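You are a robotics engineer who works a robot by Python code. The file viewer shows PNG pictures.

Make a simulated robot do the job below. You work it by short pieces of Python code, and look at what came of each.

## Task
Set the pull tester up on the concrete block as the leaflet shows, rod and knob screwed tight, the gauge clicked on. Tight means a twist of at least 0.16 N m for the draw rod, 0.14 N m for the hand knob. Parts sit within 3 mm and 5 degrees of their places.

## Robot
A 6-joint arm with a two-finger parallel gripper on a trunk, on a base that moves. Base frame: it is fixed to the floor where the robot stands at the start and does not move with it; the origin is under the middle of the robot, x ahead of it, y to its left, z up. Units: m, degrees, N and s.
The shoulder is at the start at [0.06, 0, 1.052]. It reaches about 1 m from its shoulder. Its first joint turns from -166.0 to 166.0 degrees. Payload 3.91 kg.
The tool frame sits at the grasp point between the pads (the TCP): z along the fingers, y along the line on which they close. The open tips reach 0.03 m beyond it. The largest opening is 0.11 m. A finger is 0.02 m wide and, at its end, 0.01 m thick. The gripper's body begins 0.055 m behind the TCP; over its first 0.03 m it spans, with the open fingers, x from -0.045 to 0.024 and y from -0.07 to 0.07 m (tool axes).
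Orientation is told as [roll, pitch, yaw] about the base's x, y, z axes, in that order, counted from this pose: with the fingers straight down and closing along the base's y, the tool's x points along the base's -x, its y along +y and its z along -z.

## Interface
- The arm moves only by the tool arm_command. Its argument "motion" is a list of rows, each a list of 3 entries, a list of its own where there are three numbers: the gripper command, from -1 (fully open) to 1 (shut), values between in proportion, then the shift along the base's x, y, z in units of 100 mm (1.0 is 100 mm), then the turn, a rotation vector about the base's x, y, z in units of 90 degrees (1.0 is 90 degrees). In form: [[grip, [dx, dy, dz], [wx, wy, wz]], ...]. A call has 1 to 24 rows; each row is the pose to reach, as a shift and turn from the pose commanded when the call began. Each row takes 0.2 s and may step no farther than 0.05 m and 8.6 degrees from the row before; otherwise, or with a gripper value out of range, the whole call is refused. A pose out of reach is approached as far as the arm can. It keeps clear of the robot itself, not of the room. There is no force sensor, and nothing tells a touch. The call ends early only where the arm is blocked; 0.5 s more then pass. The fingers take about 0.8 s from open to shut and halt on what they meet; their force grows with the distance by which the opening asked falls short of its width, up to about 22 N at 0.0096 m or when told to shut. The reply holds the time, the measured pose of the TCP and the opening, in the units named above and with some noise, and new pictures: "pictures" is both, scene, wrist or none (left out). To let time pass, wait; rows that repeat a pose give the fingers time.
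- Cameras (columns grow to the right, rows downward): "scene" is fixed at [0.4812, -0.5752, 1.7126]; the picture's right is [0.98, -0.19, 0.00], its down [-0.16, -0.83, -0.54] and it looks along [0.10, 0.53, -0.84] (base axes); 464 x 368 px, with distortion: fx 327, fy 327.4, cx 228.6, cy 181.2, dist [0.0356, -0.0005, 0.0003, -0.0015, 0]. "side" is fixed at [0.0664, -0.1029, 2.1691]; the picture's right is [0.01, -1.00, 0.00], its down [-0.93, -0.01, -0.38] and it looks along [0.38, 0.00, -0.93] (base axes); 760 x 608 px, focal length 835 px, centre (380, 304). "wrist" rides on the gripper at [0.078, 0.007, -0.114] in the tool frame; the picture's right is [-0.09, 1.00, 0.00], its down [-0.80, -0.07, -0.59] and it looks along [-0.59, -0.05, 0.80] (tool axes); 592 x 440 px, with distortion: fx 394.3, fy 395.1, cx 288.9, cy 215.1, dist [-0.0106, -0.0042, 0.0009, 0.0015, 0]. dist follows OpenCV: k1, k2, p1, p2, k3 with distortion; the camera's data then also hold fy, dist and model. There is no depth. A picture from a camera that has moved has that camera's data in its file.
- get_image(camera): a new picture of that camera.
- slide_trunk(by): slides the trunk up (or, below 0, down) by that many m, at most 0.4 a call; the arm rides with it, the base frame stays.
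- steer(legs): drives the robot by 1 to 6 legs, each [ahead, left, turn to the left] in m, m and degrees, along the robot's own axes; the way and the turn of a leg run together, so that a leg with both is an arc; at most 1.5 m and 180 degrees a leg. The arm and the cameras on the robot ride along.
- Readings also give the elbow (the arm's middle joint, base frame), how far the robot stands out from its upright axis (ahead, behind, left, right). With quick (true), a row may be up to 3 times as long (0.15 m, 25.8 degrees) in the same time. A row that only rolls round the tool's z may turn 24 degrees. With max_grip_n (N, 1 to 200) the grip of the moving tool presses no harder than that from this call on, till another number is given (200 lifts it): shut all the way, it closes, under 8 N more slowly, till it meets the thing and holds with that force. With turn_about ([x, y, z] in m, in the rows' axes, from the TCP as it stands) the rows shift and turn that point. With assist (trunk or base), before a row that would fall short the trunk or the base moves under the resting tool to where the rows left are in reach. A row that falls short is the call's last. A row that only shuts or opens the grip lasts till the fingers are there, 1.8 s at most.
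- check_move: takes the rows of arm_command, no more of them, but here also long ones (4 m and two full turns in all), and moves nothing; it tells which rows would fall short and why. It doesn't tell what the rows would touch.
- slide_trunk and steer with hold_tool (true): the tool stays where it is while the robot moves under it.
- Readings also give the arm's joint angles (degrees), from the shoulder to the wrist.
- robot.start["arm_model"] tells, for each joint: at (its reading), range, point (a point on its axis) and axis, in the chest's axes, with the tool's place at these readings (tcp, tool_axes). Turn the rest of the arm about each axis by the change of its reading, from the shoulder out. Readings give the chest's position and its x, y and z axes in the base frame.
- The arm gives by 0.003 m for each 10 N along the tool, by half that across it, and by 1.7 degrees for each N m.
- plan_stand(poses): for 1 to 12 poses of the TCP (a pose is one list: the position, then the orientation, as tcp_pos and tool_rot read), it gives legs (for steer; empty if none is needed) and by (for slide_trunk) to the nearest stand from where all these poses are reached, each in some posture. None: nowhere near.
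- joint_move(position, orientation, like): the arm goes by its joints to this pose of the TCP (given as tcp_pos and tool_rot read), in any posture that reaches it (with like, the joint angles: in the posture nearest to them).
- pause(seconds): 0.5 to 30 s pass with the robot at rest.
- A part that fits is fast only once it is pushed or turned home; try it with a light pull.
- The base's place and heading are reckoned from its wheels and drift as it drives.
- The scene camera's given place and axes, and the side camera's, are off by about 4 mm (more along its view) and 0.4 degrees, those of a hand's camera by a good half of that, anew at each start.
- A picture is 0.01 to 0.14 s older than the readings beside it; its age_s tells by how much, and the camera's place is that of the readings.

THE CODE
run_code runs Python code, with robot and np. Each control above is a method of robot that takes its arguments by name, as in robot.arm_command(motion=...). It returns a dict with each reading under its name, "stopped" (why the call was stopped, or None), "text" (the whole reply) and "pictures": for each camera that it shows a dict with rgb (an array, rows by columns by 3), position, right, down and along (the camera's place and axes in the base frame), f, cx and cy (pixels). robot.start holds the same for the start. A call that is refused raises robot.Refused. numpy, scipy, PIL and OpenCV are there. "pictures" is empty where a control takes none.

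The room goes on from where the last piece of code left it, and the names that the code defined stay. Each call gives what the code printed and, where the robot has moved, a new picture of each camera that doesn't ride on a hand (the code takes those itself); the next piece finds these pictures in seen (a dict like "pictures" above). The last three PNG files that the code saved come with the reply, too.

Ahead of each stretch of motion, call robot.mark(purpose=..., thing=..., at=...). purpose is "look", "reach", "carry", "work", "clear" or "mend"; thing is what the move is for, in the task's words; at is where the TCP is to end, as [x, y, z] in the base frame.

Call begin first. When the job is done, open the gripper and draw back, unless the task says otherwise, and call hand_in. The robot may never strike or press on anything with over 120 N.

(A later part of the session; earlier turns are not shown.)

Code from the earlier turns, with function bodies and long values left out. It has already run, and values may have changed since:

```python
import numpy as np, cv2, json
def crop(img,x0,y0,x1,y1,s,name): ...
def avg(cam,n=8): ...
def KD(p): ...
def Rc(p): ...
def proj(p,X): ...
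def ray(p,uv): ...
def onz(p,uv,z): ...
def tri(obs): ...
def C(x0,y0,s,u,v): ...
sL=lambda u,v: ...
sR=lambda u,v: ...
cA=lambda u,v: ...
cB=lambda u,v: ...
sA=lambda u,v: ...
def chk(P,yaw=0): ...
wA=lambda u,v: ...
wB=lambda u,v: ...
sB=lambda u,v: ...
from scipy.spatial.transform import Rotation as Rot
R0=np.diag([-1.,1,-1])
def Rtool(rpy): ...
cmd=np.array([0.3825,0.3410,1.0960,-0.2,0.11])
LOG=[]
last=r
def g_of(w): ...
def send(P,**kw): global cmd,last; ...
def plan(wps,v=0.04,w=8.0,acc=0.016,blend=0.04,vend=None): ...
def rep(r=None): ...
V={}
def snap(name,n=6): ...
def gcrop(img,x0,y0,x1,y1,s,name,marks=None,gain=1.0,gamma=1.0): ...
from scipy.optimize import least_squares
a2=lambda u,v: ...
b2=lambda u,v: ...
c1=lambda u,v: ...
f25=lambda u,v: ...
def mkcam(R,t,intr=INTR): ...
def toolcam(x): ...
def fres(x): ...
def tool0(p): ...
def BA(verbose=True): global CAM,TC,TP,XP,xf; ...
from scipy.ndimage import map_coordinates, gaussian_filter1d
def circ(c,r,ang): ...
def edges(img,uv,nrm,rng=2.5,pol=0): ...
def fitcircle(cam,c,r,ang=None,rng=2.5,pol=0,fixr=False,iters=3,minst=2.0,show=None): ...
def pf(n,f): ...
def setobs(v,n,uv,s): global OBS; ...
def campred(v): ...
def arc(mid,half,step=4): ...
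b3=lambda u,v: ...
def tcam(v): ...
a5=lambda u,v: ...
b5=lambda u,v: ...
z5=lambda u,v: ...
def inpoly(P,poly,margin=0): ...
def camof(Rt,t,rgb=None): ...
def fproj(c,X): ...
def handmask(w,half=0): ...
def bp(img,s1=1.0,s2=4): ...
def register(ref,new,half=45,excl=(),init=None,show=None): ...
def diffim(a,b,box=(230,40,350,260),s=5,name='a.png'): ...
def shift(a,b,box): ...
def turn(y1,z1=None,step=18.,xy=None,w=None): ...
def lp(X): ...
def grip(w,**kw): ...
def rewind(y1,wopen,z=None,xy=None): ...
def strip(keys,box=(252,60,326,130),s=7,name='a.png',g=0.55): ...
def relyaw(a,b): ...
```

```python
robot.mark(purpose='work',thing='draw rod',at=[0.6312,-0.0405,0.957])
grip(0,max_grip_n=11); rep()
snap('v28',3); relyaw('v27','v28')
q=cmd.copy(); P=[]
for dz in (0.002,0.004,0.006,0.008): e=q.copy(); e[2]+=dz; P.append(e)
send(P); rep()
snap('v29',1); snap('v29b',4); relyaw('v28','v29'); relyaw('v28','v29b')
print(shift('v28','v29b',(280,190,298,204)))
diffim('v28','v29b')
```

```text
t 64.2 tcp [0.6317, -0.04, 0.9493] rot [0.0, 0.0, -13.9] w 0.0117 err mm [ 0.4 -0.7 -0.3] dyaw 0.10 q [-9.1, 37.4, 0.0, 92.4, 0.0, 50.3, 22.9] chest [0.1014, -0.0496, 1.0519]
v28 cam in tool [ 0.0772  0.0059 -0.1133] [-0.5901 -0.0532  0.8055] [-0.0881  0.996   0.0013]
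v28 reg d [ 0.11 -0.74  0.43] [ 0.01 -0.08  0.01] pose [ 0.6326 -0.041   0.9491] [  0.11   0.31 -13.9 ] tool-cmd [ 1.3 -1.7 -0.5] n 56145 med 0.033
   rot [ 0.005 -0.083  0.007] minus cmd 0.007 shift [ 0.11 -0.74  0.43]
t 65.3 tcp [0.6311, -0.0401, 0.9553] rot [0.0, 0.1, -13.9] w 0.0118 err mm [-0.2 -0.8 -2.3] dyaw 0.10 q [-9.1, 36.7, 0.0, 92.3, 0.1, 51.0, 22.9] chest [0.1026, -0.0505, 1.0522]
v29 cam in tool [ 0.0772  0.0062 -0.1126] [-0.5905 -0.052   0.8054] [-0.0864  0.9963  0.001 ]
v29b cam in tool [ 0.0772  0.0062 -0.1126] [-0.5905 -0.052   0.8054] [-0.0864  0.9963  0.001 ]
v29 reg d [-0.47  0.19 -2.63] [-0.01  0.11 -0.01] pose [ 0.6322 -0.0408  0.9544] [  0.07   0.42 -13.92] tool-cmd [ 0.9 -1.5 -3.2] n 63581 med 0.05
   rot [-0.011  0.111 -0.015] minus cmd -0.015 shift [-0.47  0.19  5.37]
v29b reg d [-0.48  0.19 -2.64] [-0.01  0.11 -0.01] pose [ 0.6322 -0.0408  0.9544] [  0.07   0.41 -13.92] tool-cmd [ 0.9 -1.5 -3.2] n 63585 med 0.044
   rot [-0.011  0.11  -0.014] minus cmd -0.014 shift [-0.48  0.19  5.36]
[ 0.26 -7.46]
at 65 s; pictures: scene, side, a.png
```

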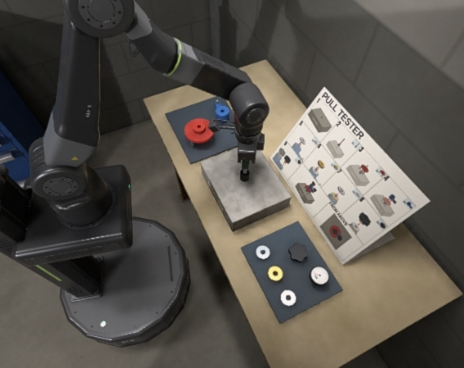

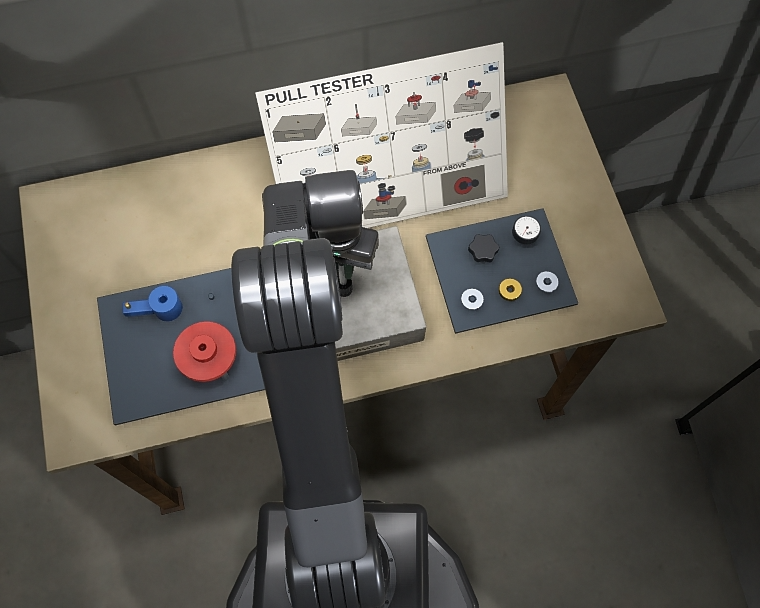

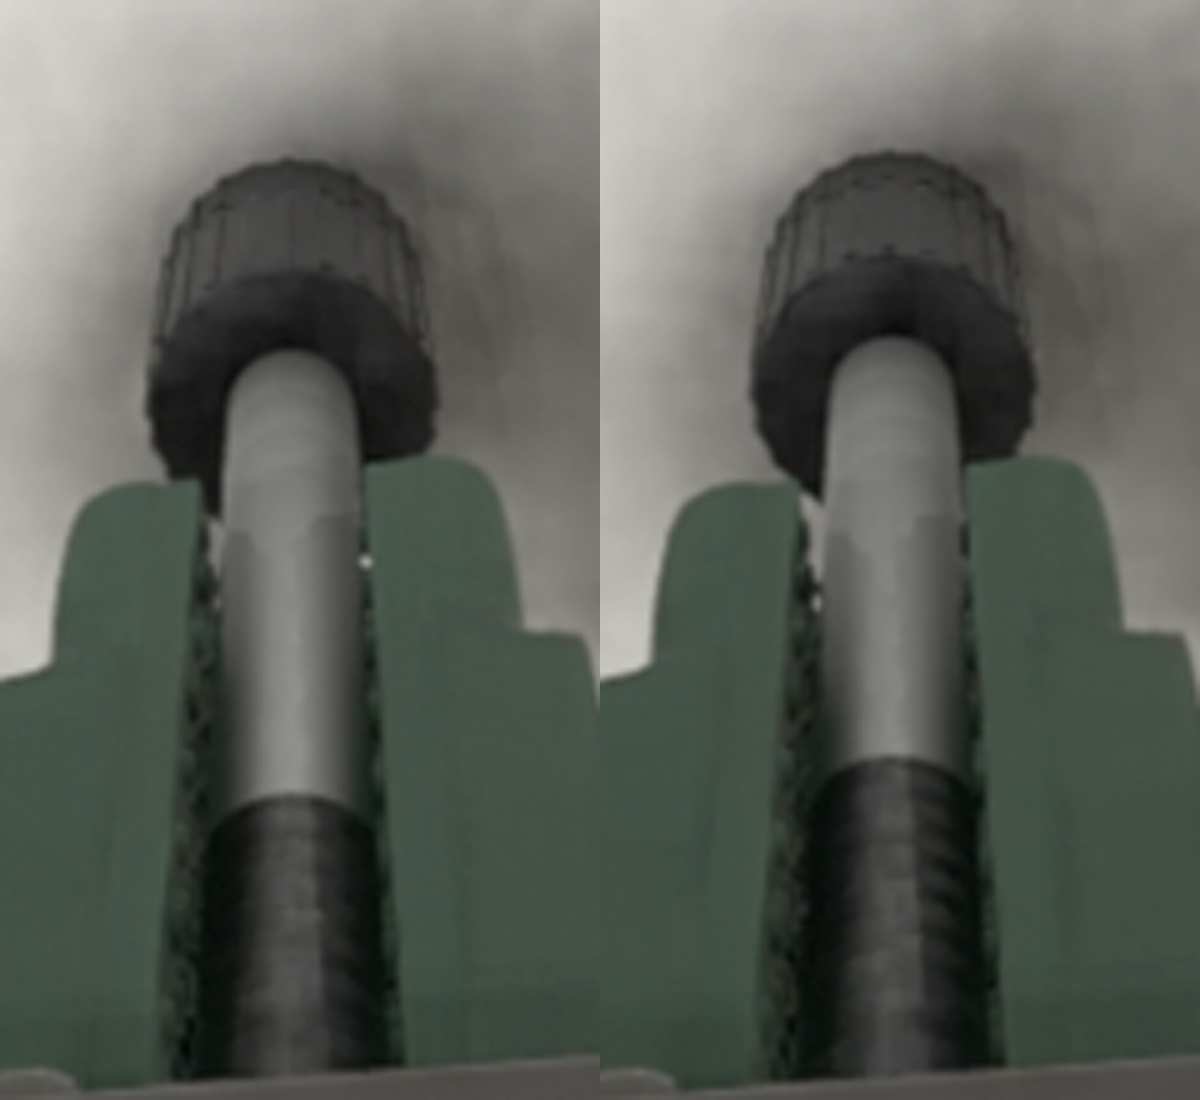

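```python
def Rof(yaw,tilt): return Rot.from_euler('z',yaw,degrees=True)*Rot.from_euler('y',-tilt,degrees=True)
TILT=0.0
def rows6(P):
    Rb=Rof(cmd[3],TILT)
    return [[g_of(q[4]),((q[:3]-cmd[:3])*10).tolist(),((Rof(q[3],q[5])*Rb.inv()).as_rotvec(degrees=True)/90).tolist()] for q in np.array(P,float)]
def send6(P,**kw):
    global cmd,last,TILT
    r=robot.arm_command(motion=rows6(P),pictures='none',**kw); cmd=np.array(P[-1][:5],float); TILT=float(P[-1][5]); last=r; LOG.append((cmd.copy(),r))
    if r['stopped']: print('STOPPED',r['stopped'],r['text'])
    return r
# arm model
am=robot.start['arm_model']; JI=[0,1,3,4,5,6]
def fk(q):
    R=np.eye(3); t=np.zeros(3)
    for i in JI:
        Ri=Rot.from_rotvec(np.array(am['axis'][i])*np.radians(q[i]-am['at'][i])).as_matrix(); p=np.array(am['point'][i])
        t=t+R@(p-Ri@p); R=R@Ri
    return R@np.array(am['tool_axes']).T, R@np.array(am['tcp'])+t+np.array([0.1014,-0.0494,1.052])
def ik(R,t,q0):
    def rs(x):
        q=np.zeros(7); q[JI]=x; Rr,tt=fk(q); return np.r_[(tt-t)*100,Rot.from_matrix(Rr@R.T).as_rotvec()*10]
    s=least_squares(rs,np.array(q0)[JI]); q=np.zeros(7); q[JI]=s.x; return q
AX=np.array([0.6313,-0.0397])   # rod axis in command coordinates
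def pose_at(u,z,yaw,tilt,w):
    a=np.radians(yaw+180); return [AX[0]+u*np.cos(a),AX[1]+u*np.sin(a),z,yaw,w,tilt]
def clearance(q):
    R=Rof(q[3],q[5]).as_matrix()@R0; pts_=np.c_[np.tile(AX,(60,1)),np.linspace(0.885,0.991,60)]
    L=(pts_-q[:3])@R; lo=np.array([-0.045,-0.07,-0.2]); hi=np.array([0.024,0.07,-0.055])
    d=np.linalg.norm(np.maximum(0,np.maximum(lo-L,L-hi)),axis=1)
    return min((d[:-3]-0.006).min(),d[-1]-0.003), (q[:3]+R@[0.01,0,0.03])[2], (q[:3]+R@[0.078,0,-0.114])[2]
from scipy.interpolate import CubicSpline, PchipInterpolator
K=np.array([[0,0.9576,-14,0,0.04],[0.012,0.958,-24,17,0.06],[0.026,0.945,-36,35,0.06],[0.021,0.91,-43,44,0.055],[0.012,0.882,-45,45,0.05]])
sp=PchipInterpolator([0,0.28,0.58,0.82,1],K); tt=np.arange(1,12)/11; tt=0.6*tt+0.4*(0.5-0.5*np.cos(np.pi*tt))
PA=np.array([pose_at(*k) for k in sp(tt)])
q=np.array(last['joint angles']); prev=Rof(cmd[3],0)
PB=np.array([pose_at(0.012,0.882,y,45,0) for y in np.linspace(-45,-80,8)[1:]])
for p_ in np.r_[PA,PB]:
    q=ik(Rof(p_[3],p_[5]).as_matrix()@R0,p_[:3],q); st=(Rof(p_[3],p_[5])*prev.inv()).magnitude(); prev=Rof(p_[3],p_[5])
    print(np.round(p_,3),np.round(clearance(p_),3),np.round(q[JI]),round(np.degrees(st),1))
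print(robot.check_move(motion=rows6(np.r_[PA,PB]))['text'])
```

```text
[  0.629  -0.039   0.958 -16.138   0.047   3.82 ] [0.019 0.927 1.066] [-10.  35.  95.  -2.  46.  28.] 4.4
[  0.626  -0.038   0.958 -18.888   0.054   8.576] [0.02  0.927 1.059] [-12.  34.  99.  -7.  40.  35.] 5.5
[  0.622  -0.036   0.958 -22.23    0.059  14.14 ] [0.022 0.926 1.049] [-13.  32. 104. -15.  33.  48.] 6.5
[  0.618  -0.033   0.957 -26.173   0.06   20.437] [0.026 0.926 1.037] [-15.  32. 111. -33.  26.  69.] 7.4
[ 6.1300e-01 -2.9000e-02  9.5300e-01 -3.0756e+01  6.0000e-02  2.7447e+01] [0.028 0.922 1.019] [-15.  32. 117. -63.  22. 104.] 8.4
[ 6.1000e-01 -2.5000e-02  9.4700e-01 -3.5158e+01  6.0000e-02  3.3837e+01] [0.03  0.916 0.998] [-15.  34. 121. -86.  26. 130.] 7.8
[ 6.1200e-01 -2.4000e-02  9.3500e-01 -3.8892e+01  5.9000e-02  3.9023e+01] [0.026 0.906 0.975] [-16.  37. 121. -96.  31. 145.] 6.4
[ 6.1500e-01 -2.5000e-02  9.1900e-01 -4.1934e+01  5.6000e-02  4.3003e+01] [0.021 0.89  0.949] [ -17.   41.  121. -101.   37.  154.] 5.0
[ 6.1700e-01 -2.6000e-02  9.0400e-01 -4.3598e+01  5.4000e-02  4.4345e+01] [0.02  0.876 0.931] [ -17.   44.  120. -103.   39.  158.] 2.1
[ 6.2000e-01 -2.9000e-02  8.9200e-01 -4.4576e+01  5.2000e-02  4.4854e+01] [0.017 0.864 0.918] [ -17.   47.  120. -105.   40.  161.] 1.1
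[ 6.23e-01 -3.10e-02  8.82e-01 -4.50e+01  5.00e-02  4.50e+01] [0.013 0.854 0.907] [ -16.   48.  119. -106.   40.  163.] 0.4
[ 6.24e-01 -3.10e-02  8.82e-01 -5.00e+01  0.00e+00  4.50e+01] [0.013 0.854 0.907] [-18.  49. 117. -97.  42. 160.] 5.0
[ 6.24e-01 -3.00e-02  8.82e-01 -5.50e+01  0.00e+00  4.50e+01] [0.013 0.854 0.907] [-20.  49. 115. -89.  43. 158.] 5.0
[ 6.25e-01 -2.90e-02  8.82e-01 -6.00e+01  0.00e+00  4.50e+01] [0.013 0.854 0.907] [-22.  50. 113. -81.  45. 156.] 5.0
[ 6.26e-01 -2.90e-02  8.82e-01 -6.50e+01  0.00e+00  4.50e+01] [0.013 0.854 0.907] [-23.  51. 110. -73.  48. 154.] 5.0
[ 6.27e-01 -2.80e-02  8.82e-01 -7.00e+01  0.00e+00  4.50e+01] [0.013 0.854 0.907] [-24.  52. 107. -67.  50. 152.] 5.0
[ 6.28e-01 -2.80e-02  8.82e-01 -7.50e+01  0.00e+00  4.50e+01] [0.013 0.854 0.907] [-25.  52. 104. -61.  53. 151.] 5.0
[ 6.29e-01 -2.80e-02  8.82e-01 -8.00e+01  0.00e+00  4.50e+01] [0.013 0.854 0.907] [-25.  53. 102. -56.  56. 150.] 5.0
every row is in reach
at 65 s; pictures: scene, side
```

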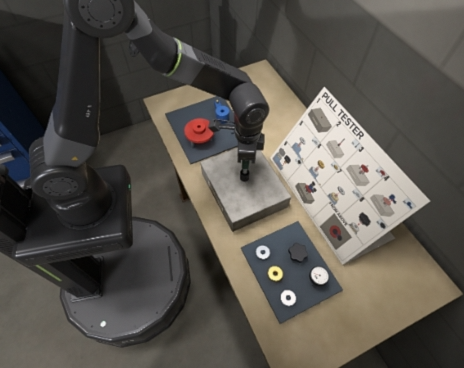

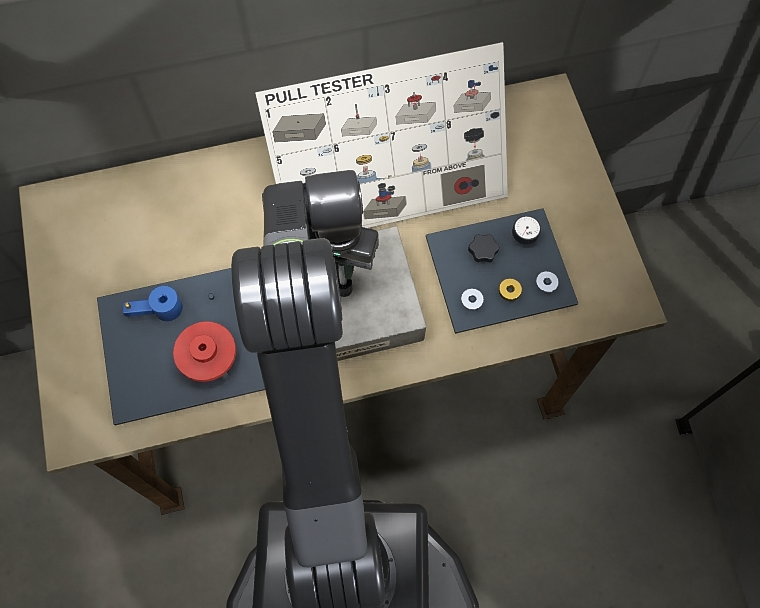

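```python
K=np.array([[0,0.9576,-14,0,0.05],[0.010,0.958,-38,14,0.06],[0.026,0.945,-52,34,0.06],[0.021,0.91,-55,43.5,0.055],[0.012,0.883,-55,45,0.055]])
sp=PchipInterpolator([0,0.32,0.62,0.83,1],K); tt=np.arange(1,14)/13; tt=0.7*tt+0.3*(0.5-0.5*np.cos(np.pi*tt))
PA=np.array([pose_at(*k) for k in sp(tt)])
q=np.array(last['joint angles']); prev=Rof(cmd[3],0); np.set_printoptions(suppress=True,linewidth=160)
mx=0
for p_ in PA:
    q=ik(Rof(p_[3],p_[5]).as_matrix()@R0,p_[:3],q); st=(Rof(p_[3],p_[5])*prev.inv()).magnitude(); prev=Rof(p_[3],p_[5]); mx=max(mx,np.degrees(st))
    print(np.round(p_,3),np.round(clearance(p_),3),np.round(q[JI]),round(np.degrees(st),1))
assert mx<8.5
robot.mark(purpose='reach',thing='draw rod',at=PA[-1,:3].round(3).tolist())
send6(np.r_[[[*cmd[:4],0.05,0]],PA],max_grip_n=200); rep()
p=snap('v30'); gcrop(p['rgb'],0,0,592,300,2.5,'a.png',gamma=0.8)
```

```text
[  0.63   -0.039   0.958 -19.088   0.053   2.006] [0.019 0.927 1.069] [-10.  36.  94.  -1.  49.  30.] 5.5
[  0.628  -0.038   0.958 -24.568   0.056   4.641] [0.019 0.927 1.065] [-11.  35.  96.  -4.  45.  38.] 6.1
[  0.627  -0.037   0.958 -30.184   0.058   7.952] [0.02  0.927 1.06 ] [-12.  34.  99.  -8.  42.  48.] 6.5
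[  0.624  -0.035   0.958 -35.614   0.06   11.926] [0.021 0.927 1.053] [-14.  34. 102. -15.  38.  61.] 6.7
[  0.622  -0.032   0.958 -40.655   0.06   16.697] [0.024 0.926 1.044] [-16.  33. 105. -25.  35.  77.] 6.9
[  0.618  -0.027   0.955 -45.588   0.06   22.886] [0.026 0.923 1.03 ] [-18.  34. 110. -40.  33.  98.] 7.9
[  0.616  -0.021   0.95  -49.725   0.06   29.371] [0.028 0.919 1.011] [-21.  35. 113. -55.  34. 117.] 7.7
[  0.615  -0.019   0.944 -52.296   0.06   34.756] [0.028 0.913 0.993] [-22.  37. 114. -65.  37. 131.] 6.0
[  0.617  -0.02    0.931 -53.972   0.058  39.505] [0.024 0.901 0.969] [-22.  41. 115. -73.  40. 141.] 5.0
[  0.619  -0.022   0.915 -54.916   0.055  42.872] [0.02  0.886 0.946] [-22.  44. 115. -80.  43. 149.] 3.5
[  0.62   -0.024   0.903 -55.      0.055  44.112] [0.019 0.874 0.93 ] [-22.  46. 115. -83.  43. 153.] 1.2
[  0.622  -0.027   0.892 -55.      0.055  44.782] [0.016 0.864 0.918] [-21.  48. 115. -86.  43. 156.] 0.7
[  0.624  -0.03    0.883 -55.      0.055  45.   ] [0.013 0.855 0.908] [-20.  49. 115. -88.  43. 158.] 0.2
t 69.2 tcp [0.623, -0.029, 0.8832] rot [-0.1, -44.7, -54.7] w 0.0558 err mm [-1.4  0.9  0.2] dyaw 0.30 q [-20.3, 49.0, 0.0, 115.3, -88.4, 42.8, 157.4] chest [0.1017, -0.0482, 1.0523]
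v30 cam in tool [ 0.078   0.0074 -0.1135] [-0.5915 -0.0533  0.8046] [-0.0892  0.996   0.0005]
at 69 s; pictures: scene, side, a.png
```

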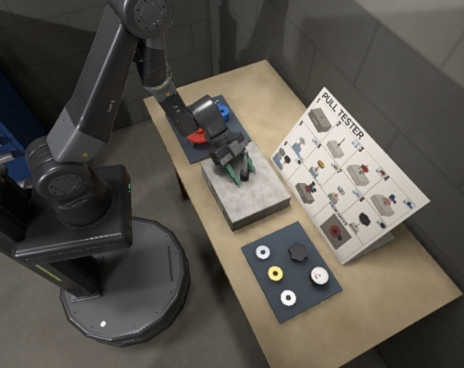

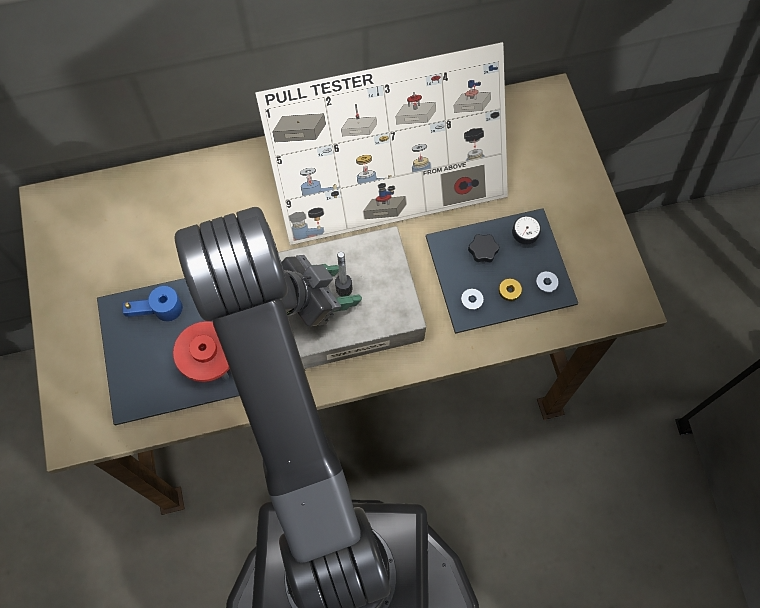

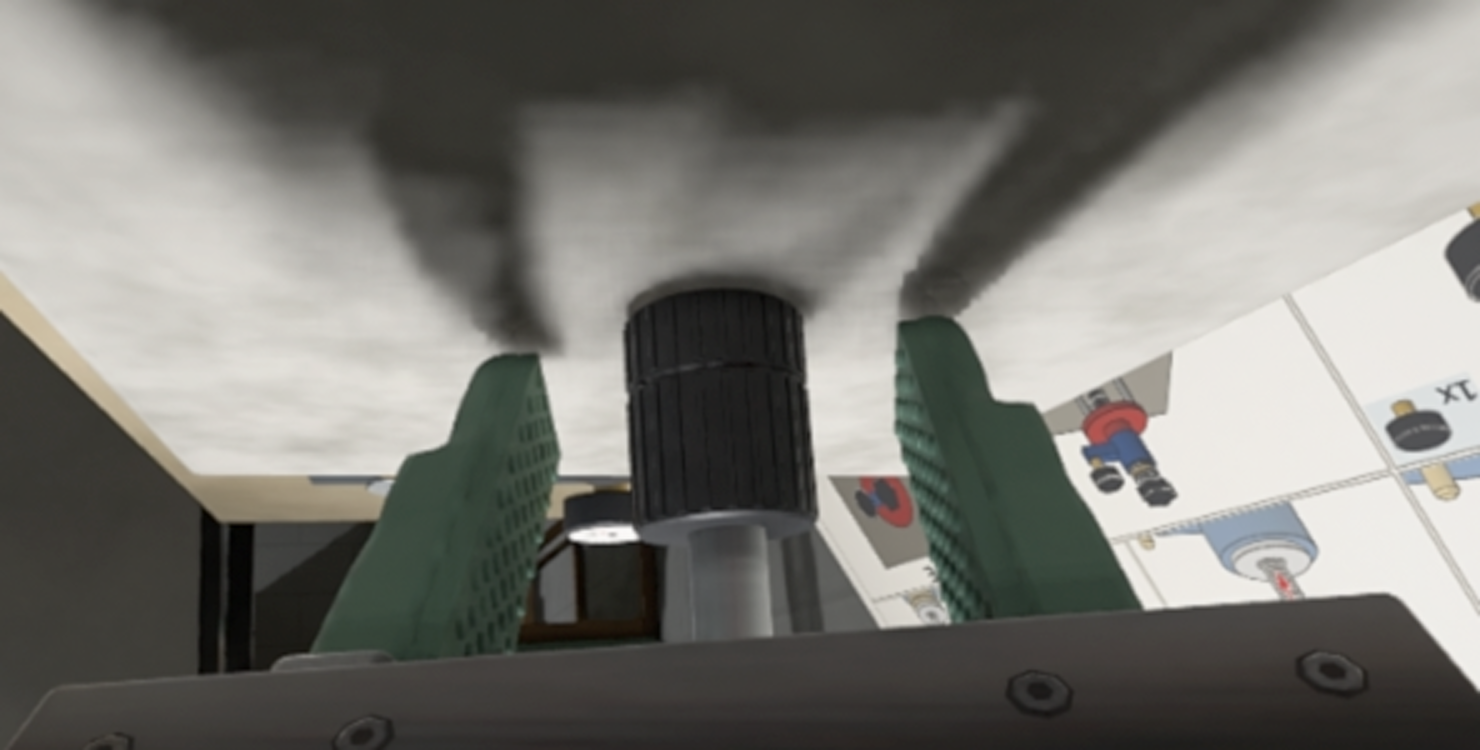

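```python
robot.mark(purpose='work',thing='draw rod',at=[0.628,-0.028,0.883])
send6([[*cmd[:4],0,45]]); rep()
snap('v31')
PB=np.array([pose_at(0.012,0.883,y,45,0) for y in [-57.5,-61.5,-66,-70.5,-74.5,-77]])
send6(PB); rep()
snap('v32'); strip(['v31','v32'],box=(235,100,345,225),s=6,g=0.45)
```

```text
t 70.4 tcp [0.6223, -0.028, 0.8829] rot [-0.4, -45.2, -54.6] w 0.0276 err mm [-2.1  1.9 -0.1] dyaw 0.40 q [-20.5, 49.2, 0.0, 115.3, -88.6, 43.4, 157.7] chest [0.1012, -0.0481, 1.0523]
v31 cam in tool [ 0.0776  0.0063 -0.1128] [-0.5914 -0.0524  0.8047] [-0.0882  0.9962 -0.0001]
t 71.9 tcp [0.6283, -0.0278, 0.8826] rot [-0.1, -44.6, -76.3] w 0.0268 err mm [-0.3  0.2 -0.4] dyaw 0.70 q [-24.6, 52.0, 0.0, 104.0, -59.2, 53.4, 150.1] chest [0.1021, -0.0477, 1.0523]
v32 cam in tool [ 0.0767  0.0064 -0.1145] [-0.5924 -0.0518  0.804 ] [-0.087   0.9962  0.0001]
at 72 s; pictures: scene, side, a.png
```

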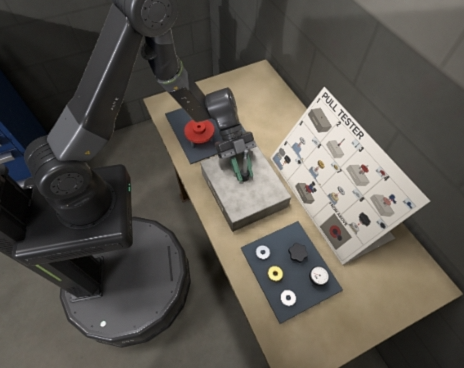

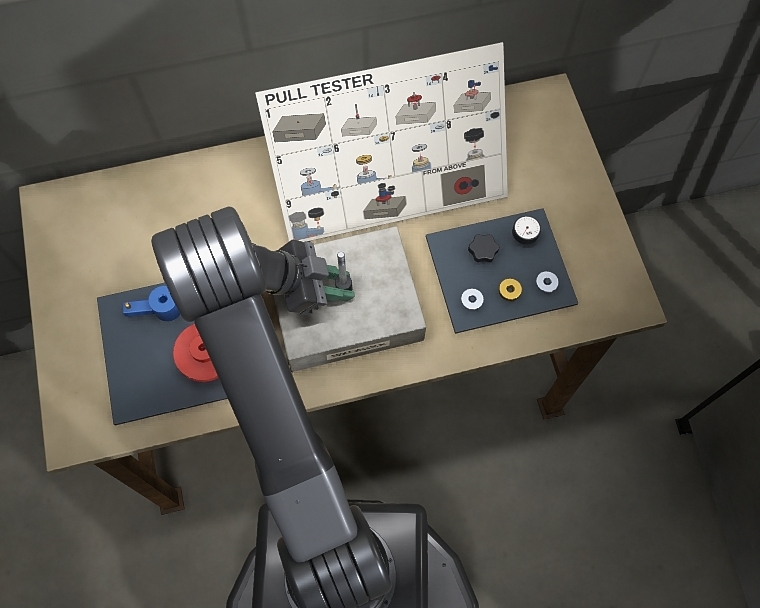

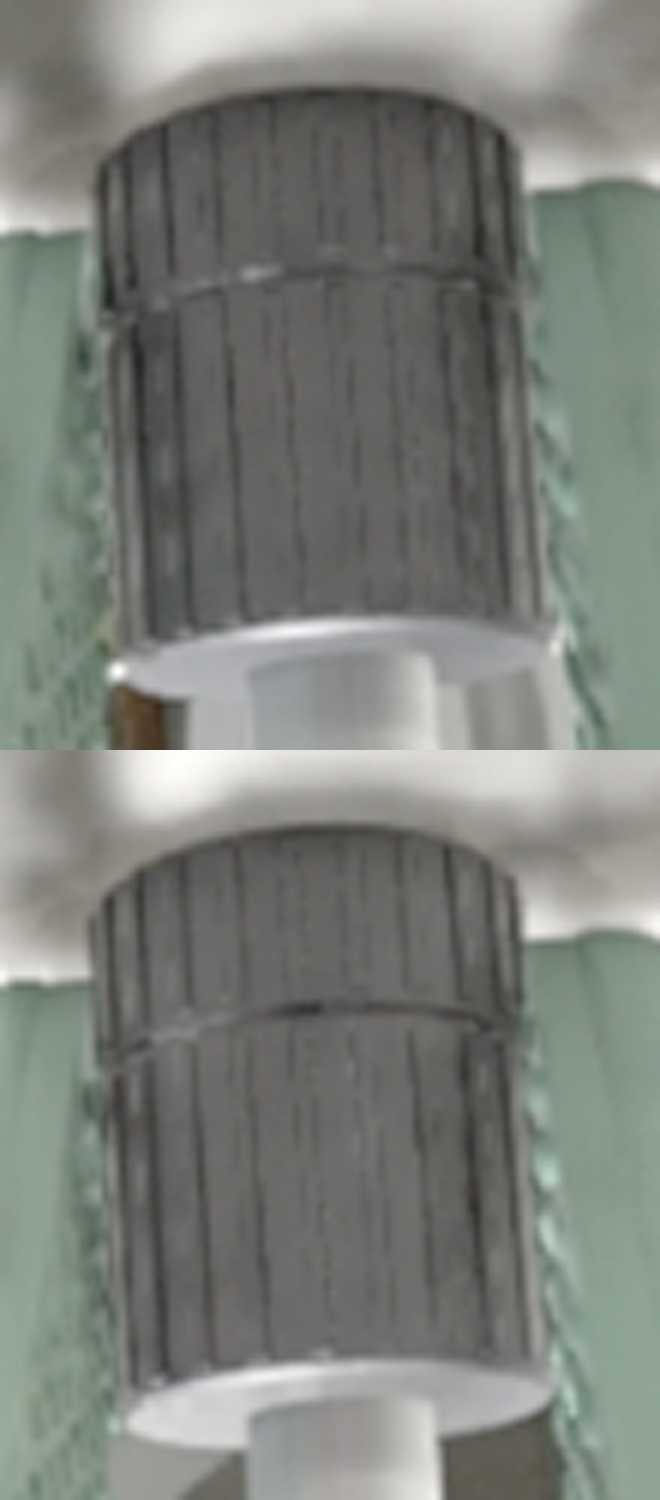

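```python
PB=np.array([pose_at(0.012,0.883,y,45,0) for y in [-79.5,-82.5,-85.5,-88]])
send6(PB); rep()
snap('v33'); strip(['v32','v33'],box=(235,100,345,225),s=6,g=0.45)
def unroll(k,rows=(160,195)):
    im=V[k]['rgb'].astype(float).mean(2); out=[]
    c=tcam(k); Rt=Rof(0,45).as_matrix()@R0
    ang=np.arange(-70,70.1,0.5)
    pr=0
    for h in np.arange(-0.004,0.010,0.0005):
        Xw=np.c_[0.012-0.0143*np.cos(np.radians(ang)),0.0143*np.sin(np.radians(ang)),np.full(len(ang),h-0.013)]
        uv=fproj(TC,Xw@Rt); pr=pr+map_coordinates(im,[uv[:,1],uv[:,0]],order=1)
    pr=pr-gaussian_filter1d(pr,14); z=(pr*np.hanning(len(ang))*np.exp(1j*2*np.pi*ang/15)).sum(); return round(np.angle(z)/2/np.pi*15,1),round(abs(z))
print([unroll(k) for k in ['v30','v31','v32','v33']])
```

```text
t 73.0 tcp [0.6303, -0.0287, 0.8829] rot [0.0, -45.2, -87.4] w 0.0275 err mm [-0.6 -1.  -0.1] dyaw 0.60 q [-24.7, 53.9, 0.0, 97.5, -49.0, 60.4, 149.4] chest [0.1019, -0.048, 1.0524]
v33 cam in tool [ 0.0767  0.0076 -0.1136] [-0.5891 -0.0538  0.8062] [-0.0885  0.996   0.002 ]
[(np.float64(2.0), 1304), (np.float64(4.0), 955), (np.float64(-6.1), 1810), (np.float64(-2.0), 2125)]
at 73 s; pictures: scene, side, a.png
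```

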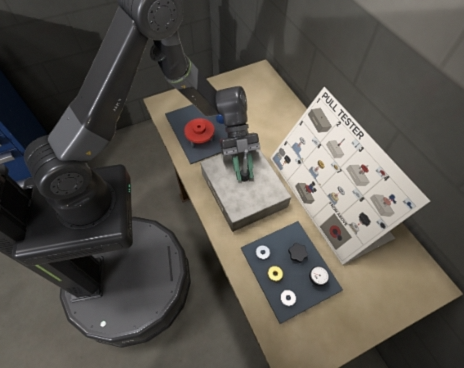

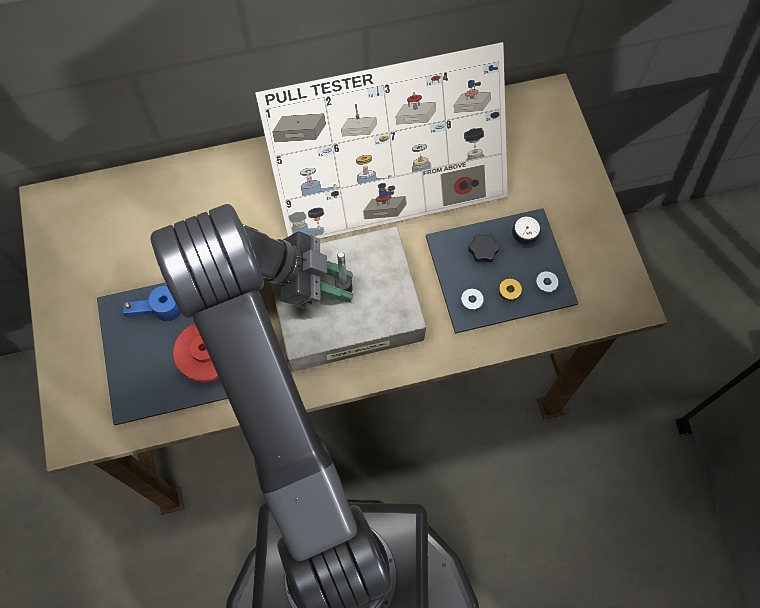

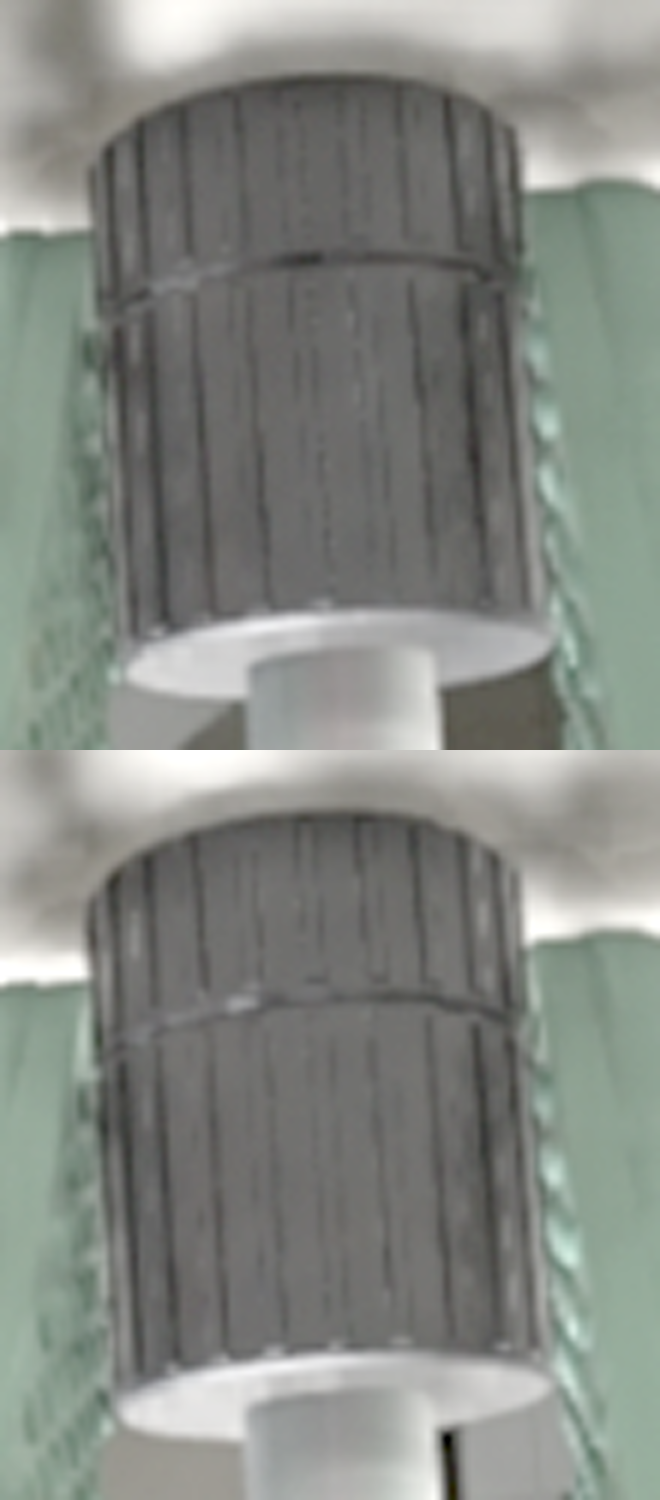

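```python
zm=0.7853; bc=XP['bridge top']
for v,uv in [('v3',C(380,100,6,240,160)),('v5',a5(570,918)),('v5',a5(818,1146)),('v1',c1(705,411)),('side',sL(841,818))]:
    X=onz(CAM[v],uv,zm); d=X-bc; print(v,np.round(X,4),round(np.degrees(np.arctan2(d[1],d[0])),1),round(np.hypot(d[0],d[1]),4))
d=XP['nipple']-XP['cell top']; print('cell arm',np.degrees(np.arctan2(d[1],d[0])),np.hypot(d[0],d[1]))
for a,b in [('b_nearleft','b_nearright'),('b_farleft','b_farright'),('b_nearleft','b_farleft'),('b_nearright','b_farright'),('matL_nearleft','matL_nearright'),('matR_nearleft','matR_nearright')]:
    d=XP[b]-XP[a]; print(a,b,np.degrees(np.arctan2(d[1],d[0])))
def legmarks(cam,a0,r=0.041,rl=0.006):
    return [proj(cam,np.r_[circ([bc[0]+r*np.cos(np.radians(a)),bc[1]+r*np.sin(np.radians(a)),zm],rl,np.arange(0,360,20.)),circ([bc[0]+r*np.cos(np.radians(a)),bc[1]+r*np.sin(np.radians(a)),zm+0.025],rl,np.arange(0,360,20.))]) for a in a0+np.array([0,120,240])]
gcrop(V['v3']['rgb'],380,100,592,270,5,'a.png',legmarks(CAM['v3'],0),gamma=0.6)
gcrop(V['v5']['rgb'],40,160,200,280,6,'b.png',legmarks(CAM['v5'],0),gamma=0.6)
gcrop(V['v1']['rgb'],110,110,240,230,6,'c.png',legmarks(CAM['v1'],0),gamma=0.6)
```

```text
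v3 [0.5623 0.1801 0.7853] -15.8 0.0416
v5 [0.5617 0.1825 0.7853] -12.8 0.0403
v5 [0.4902 0.1655 0.7853] -141.1 0.0413
v1 [0.5155 0.2299 0.7853] 100.1 0.0391
side [0.4942 0.1638 0.7853] -135.5 0.0394
cell arm 96.77090707397217 0.06414668269827396
b_nearleft b_nearright -75.0691769211138
b_farleft b_farright -75.33789511758584
b_nearleft b_farleft 14.812690911401651
b_nearright b_farright 14.74691695277783
matL_nearleft matL_nearright -75.20896706452213
matR_nearleft matR_nearright -75.11079121918776
at 73 s; pictures: a.png, b.png, c.png
```

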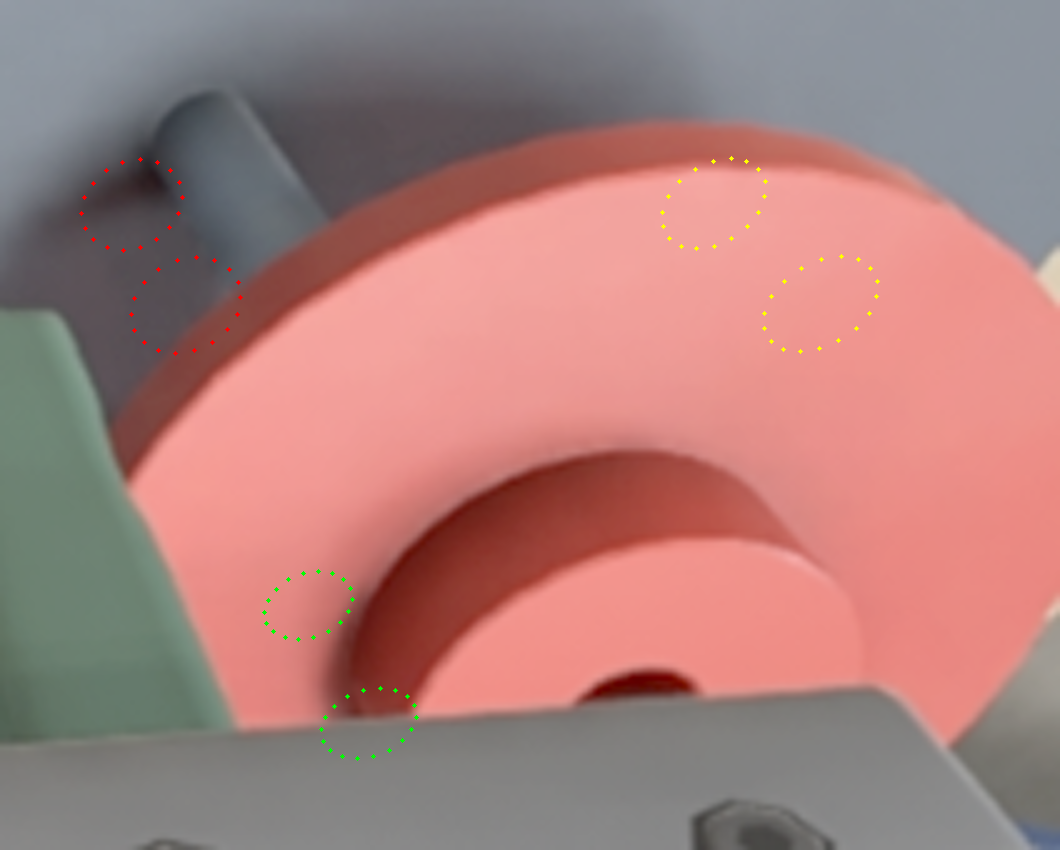

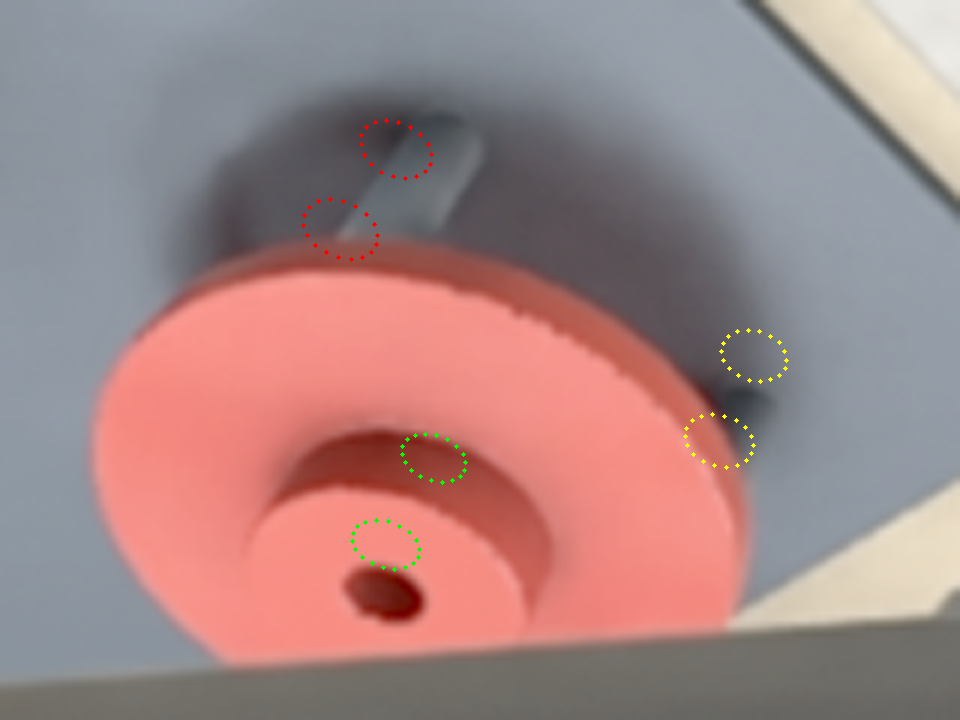

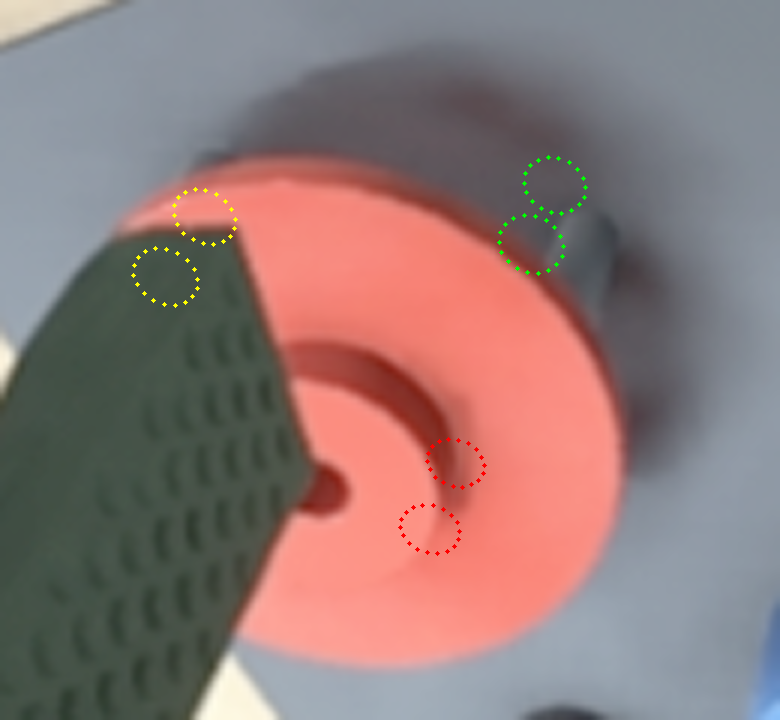

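```python
robot.mark(purpose='reach',thing='bridge (red tripod)',at=[0.522,0.191,0.925])
K=np.array([[*cmd[:3],-88,0.06,45],[0.626,0.02,0.918,-82,0.07,36],[0.575,0.135,0.945,-62,0.072,13],[0.524,0.1935,0.925,-46.5,0.072,0]])
sp=PchipInterpolator([0,0.24,0.66,1],K); tt=np.arange(1,13)/12; tt=0.45*tt+0.55*(0.5-0.5*np.cos(np.pi*tt)); PA=sp(tt)
q=np.array(last['joint angles']); prev=Rof(cmd[3],45); pp=cmd[:3]
for p_ in PA:
    q=ik(Rof(p_[3],p_[5]).as_matrix()@R0,p_[:3],q); st=np.degrees((Rof(p_[3],p_[5])*prev.inv()).magnitude()); prev=Rof(p_[3],p_[5]); ds=np.linalg.norm(p_[:3]-pp); pp=p_[:3]
    print(np.round(p_,3),np.round(clearance(p_),3),np.round(q[JI]),round(st,1),round(ds,3)); assert st<8.55 and ds<0.05
send6(np.r_[[[*cmd[:4],0.06,45]],PA]); rep()
p=snap('v34'); gcrop(p['rgb'],0,0,592,300,2.5,'a.png',gamma=0.8)
```

```text
[  0.631  -0.019   0.891 -87.129   0.063  43.479] [0.019 0.862 0.92 ] [-26.  53.  97. -47.  61. 148.] 1.8 0.012
[  0.63   -0.007   0.902 -85.658   0.066  41.181] [0.029 0.873 0.936] [-27.  51.  97. -45.  60. 145.] 2.7 0.016
[  0.627   0.01    0.913 -83.444   0.069  37.998] [0.042 0.883 0.955] [-28.  48.  97. -42.  58. 142.] 3.9 0.02
[  0.624   0.032   0.922 -80.321   0.07   33.762] [0.059 0.892 0.974] [-30.  46.  98. -39.  56. 138.] 5.3 0.024
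[  0.614   0.061   0.932 -75.731   0.071  28.045] [0.083 0.901 0.996] [-32.  43.  98. -34.  53. 132.] 7.3 0.032
[  0.599   0.093   0.94  -70.147   0.072  21.563] [0.111 0.908 1.017] [-35.  40.  99. -27.  51. 124.] 8.6 0.037
Traceback (most recent call last):
  File "code48", line 8, in <module>
    print(np.round(p_,3),np.round(clearance(p_),3),np.round(q[JI]),round(st,1),round(ds,3)); assert st<8.55 and ds<0.05
                                                                                                    ^^^^^^^^^^^^^^^^^^^
AssertionError
at 73 s; pictures: none, as the robot has not moved
```

```python
tt=np.arange(1,14)/13; tt=0.6*tt+0.4*(0.5-0.5*np.cos(np.pi*tt)); PA=sp(tt)
prev=Rof(cmd[3],45); pp=cmd[:3]
for p_ in PA:
    st=np.degrees((Rof(p_[3],p_[5])*prev.inv()).magnitude()); prev=Rof(p_[3],p_[5]); ds=np.linalg.norm(p_[:3]-pp); pp=p_[:3]; assert st<8.55 and ds<0.05,(st,ds)
send6(np.r_[[[*cmd[:4],0.06,45]],PA]); rep()
p=snap('v34'); gcrop(p['rgb'],0,0,592,300,2.5,'a.png',gamma=0.8)
s34=avg('side'); sc34=avg('scene'); gcrop(s34['rgb'],320,240,370,305,14,'b.png',gamma=0.8);gcrop(sc34['rgb'],225,140,265,190,16,'c.png',gamma=0.8)
```

```text
t 77.4 tcp [0.525, 0.1911, 0.9265] rot [0.1, -0.2, -46.3] w 0.0718 err mm [ 1.  -2.4  1.5] dyaw 0.20 q [-42.1, 36.8, 0.0, 99.5, -0.2, 43.6, 88.4] chest [0.1013, -0.0477, 1.0523]
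v34 cam in tool [ 0.0777  0.0065 -0.1124] [-0.5903 -0.0527  0.8055] [-0.0877  0.9961  0.0009]
at 77 s; pictures: scene, side, a.png, b.png, c.png
```

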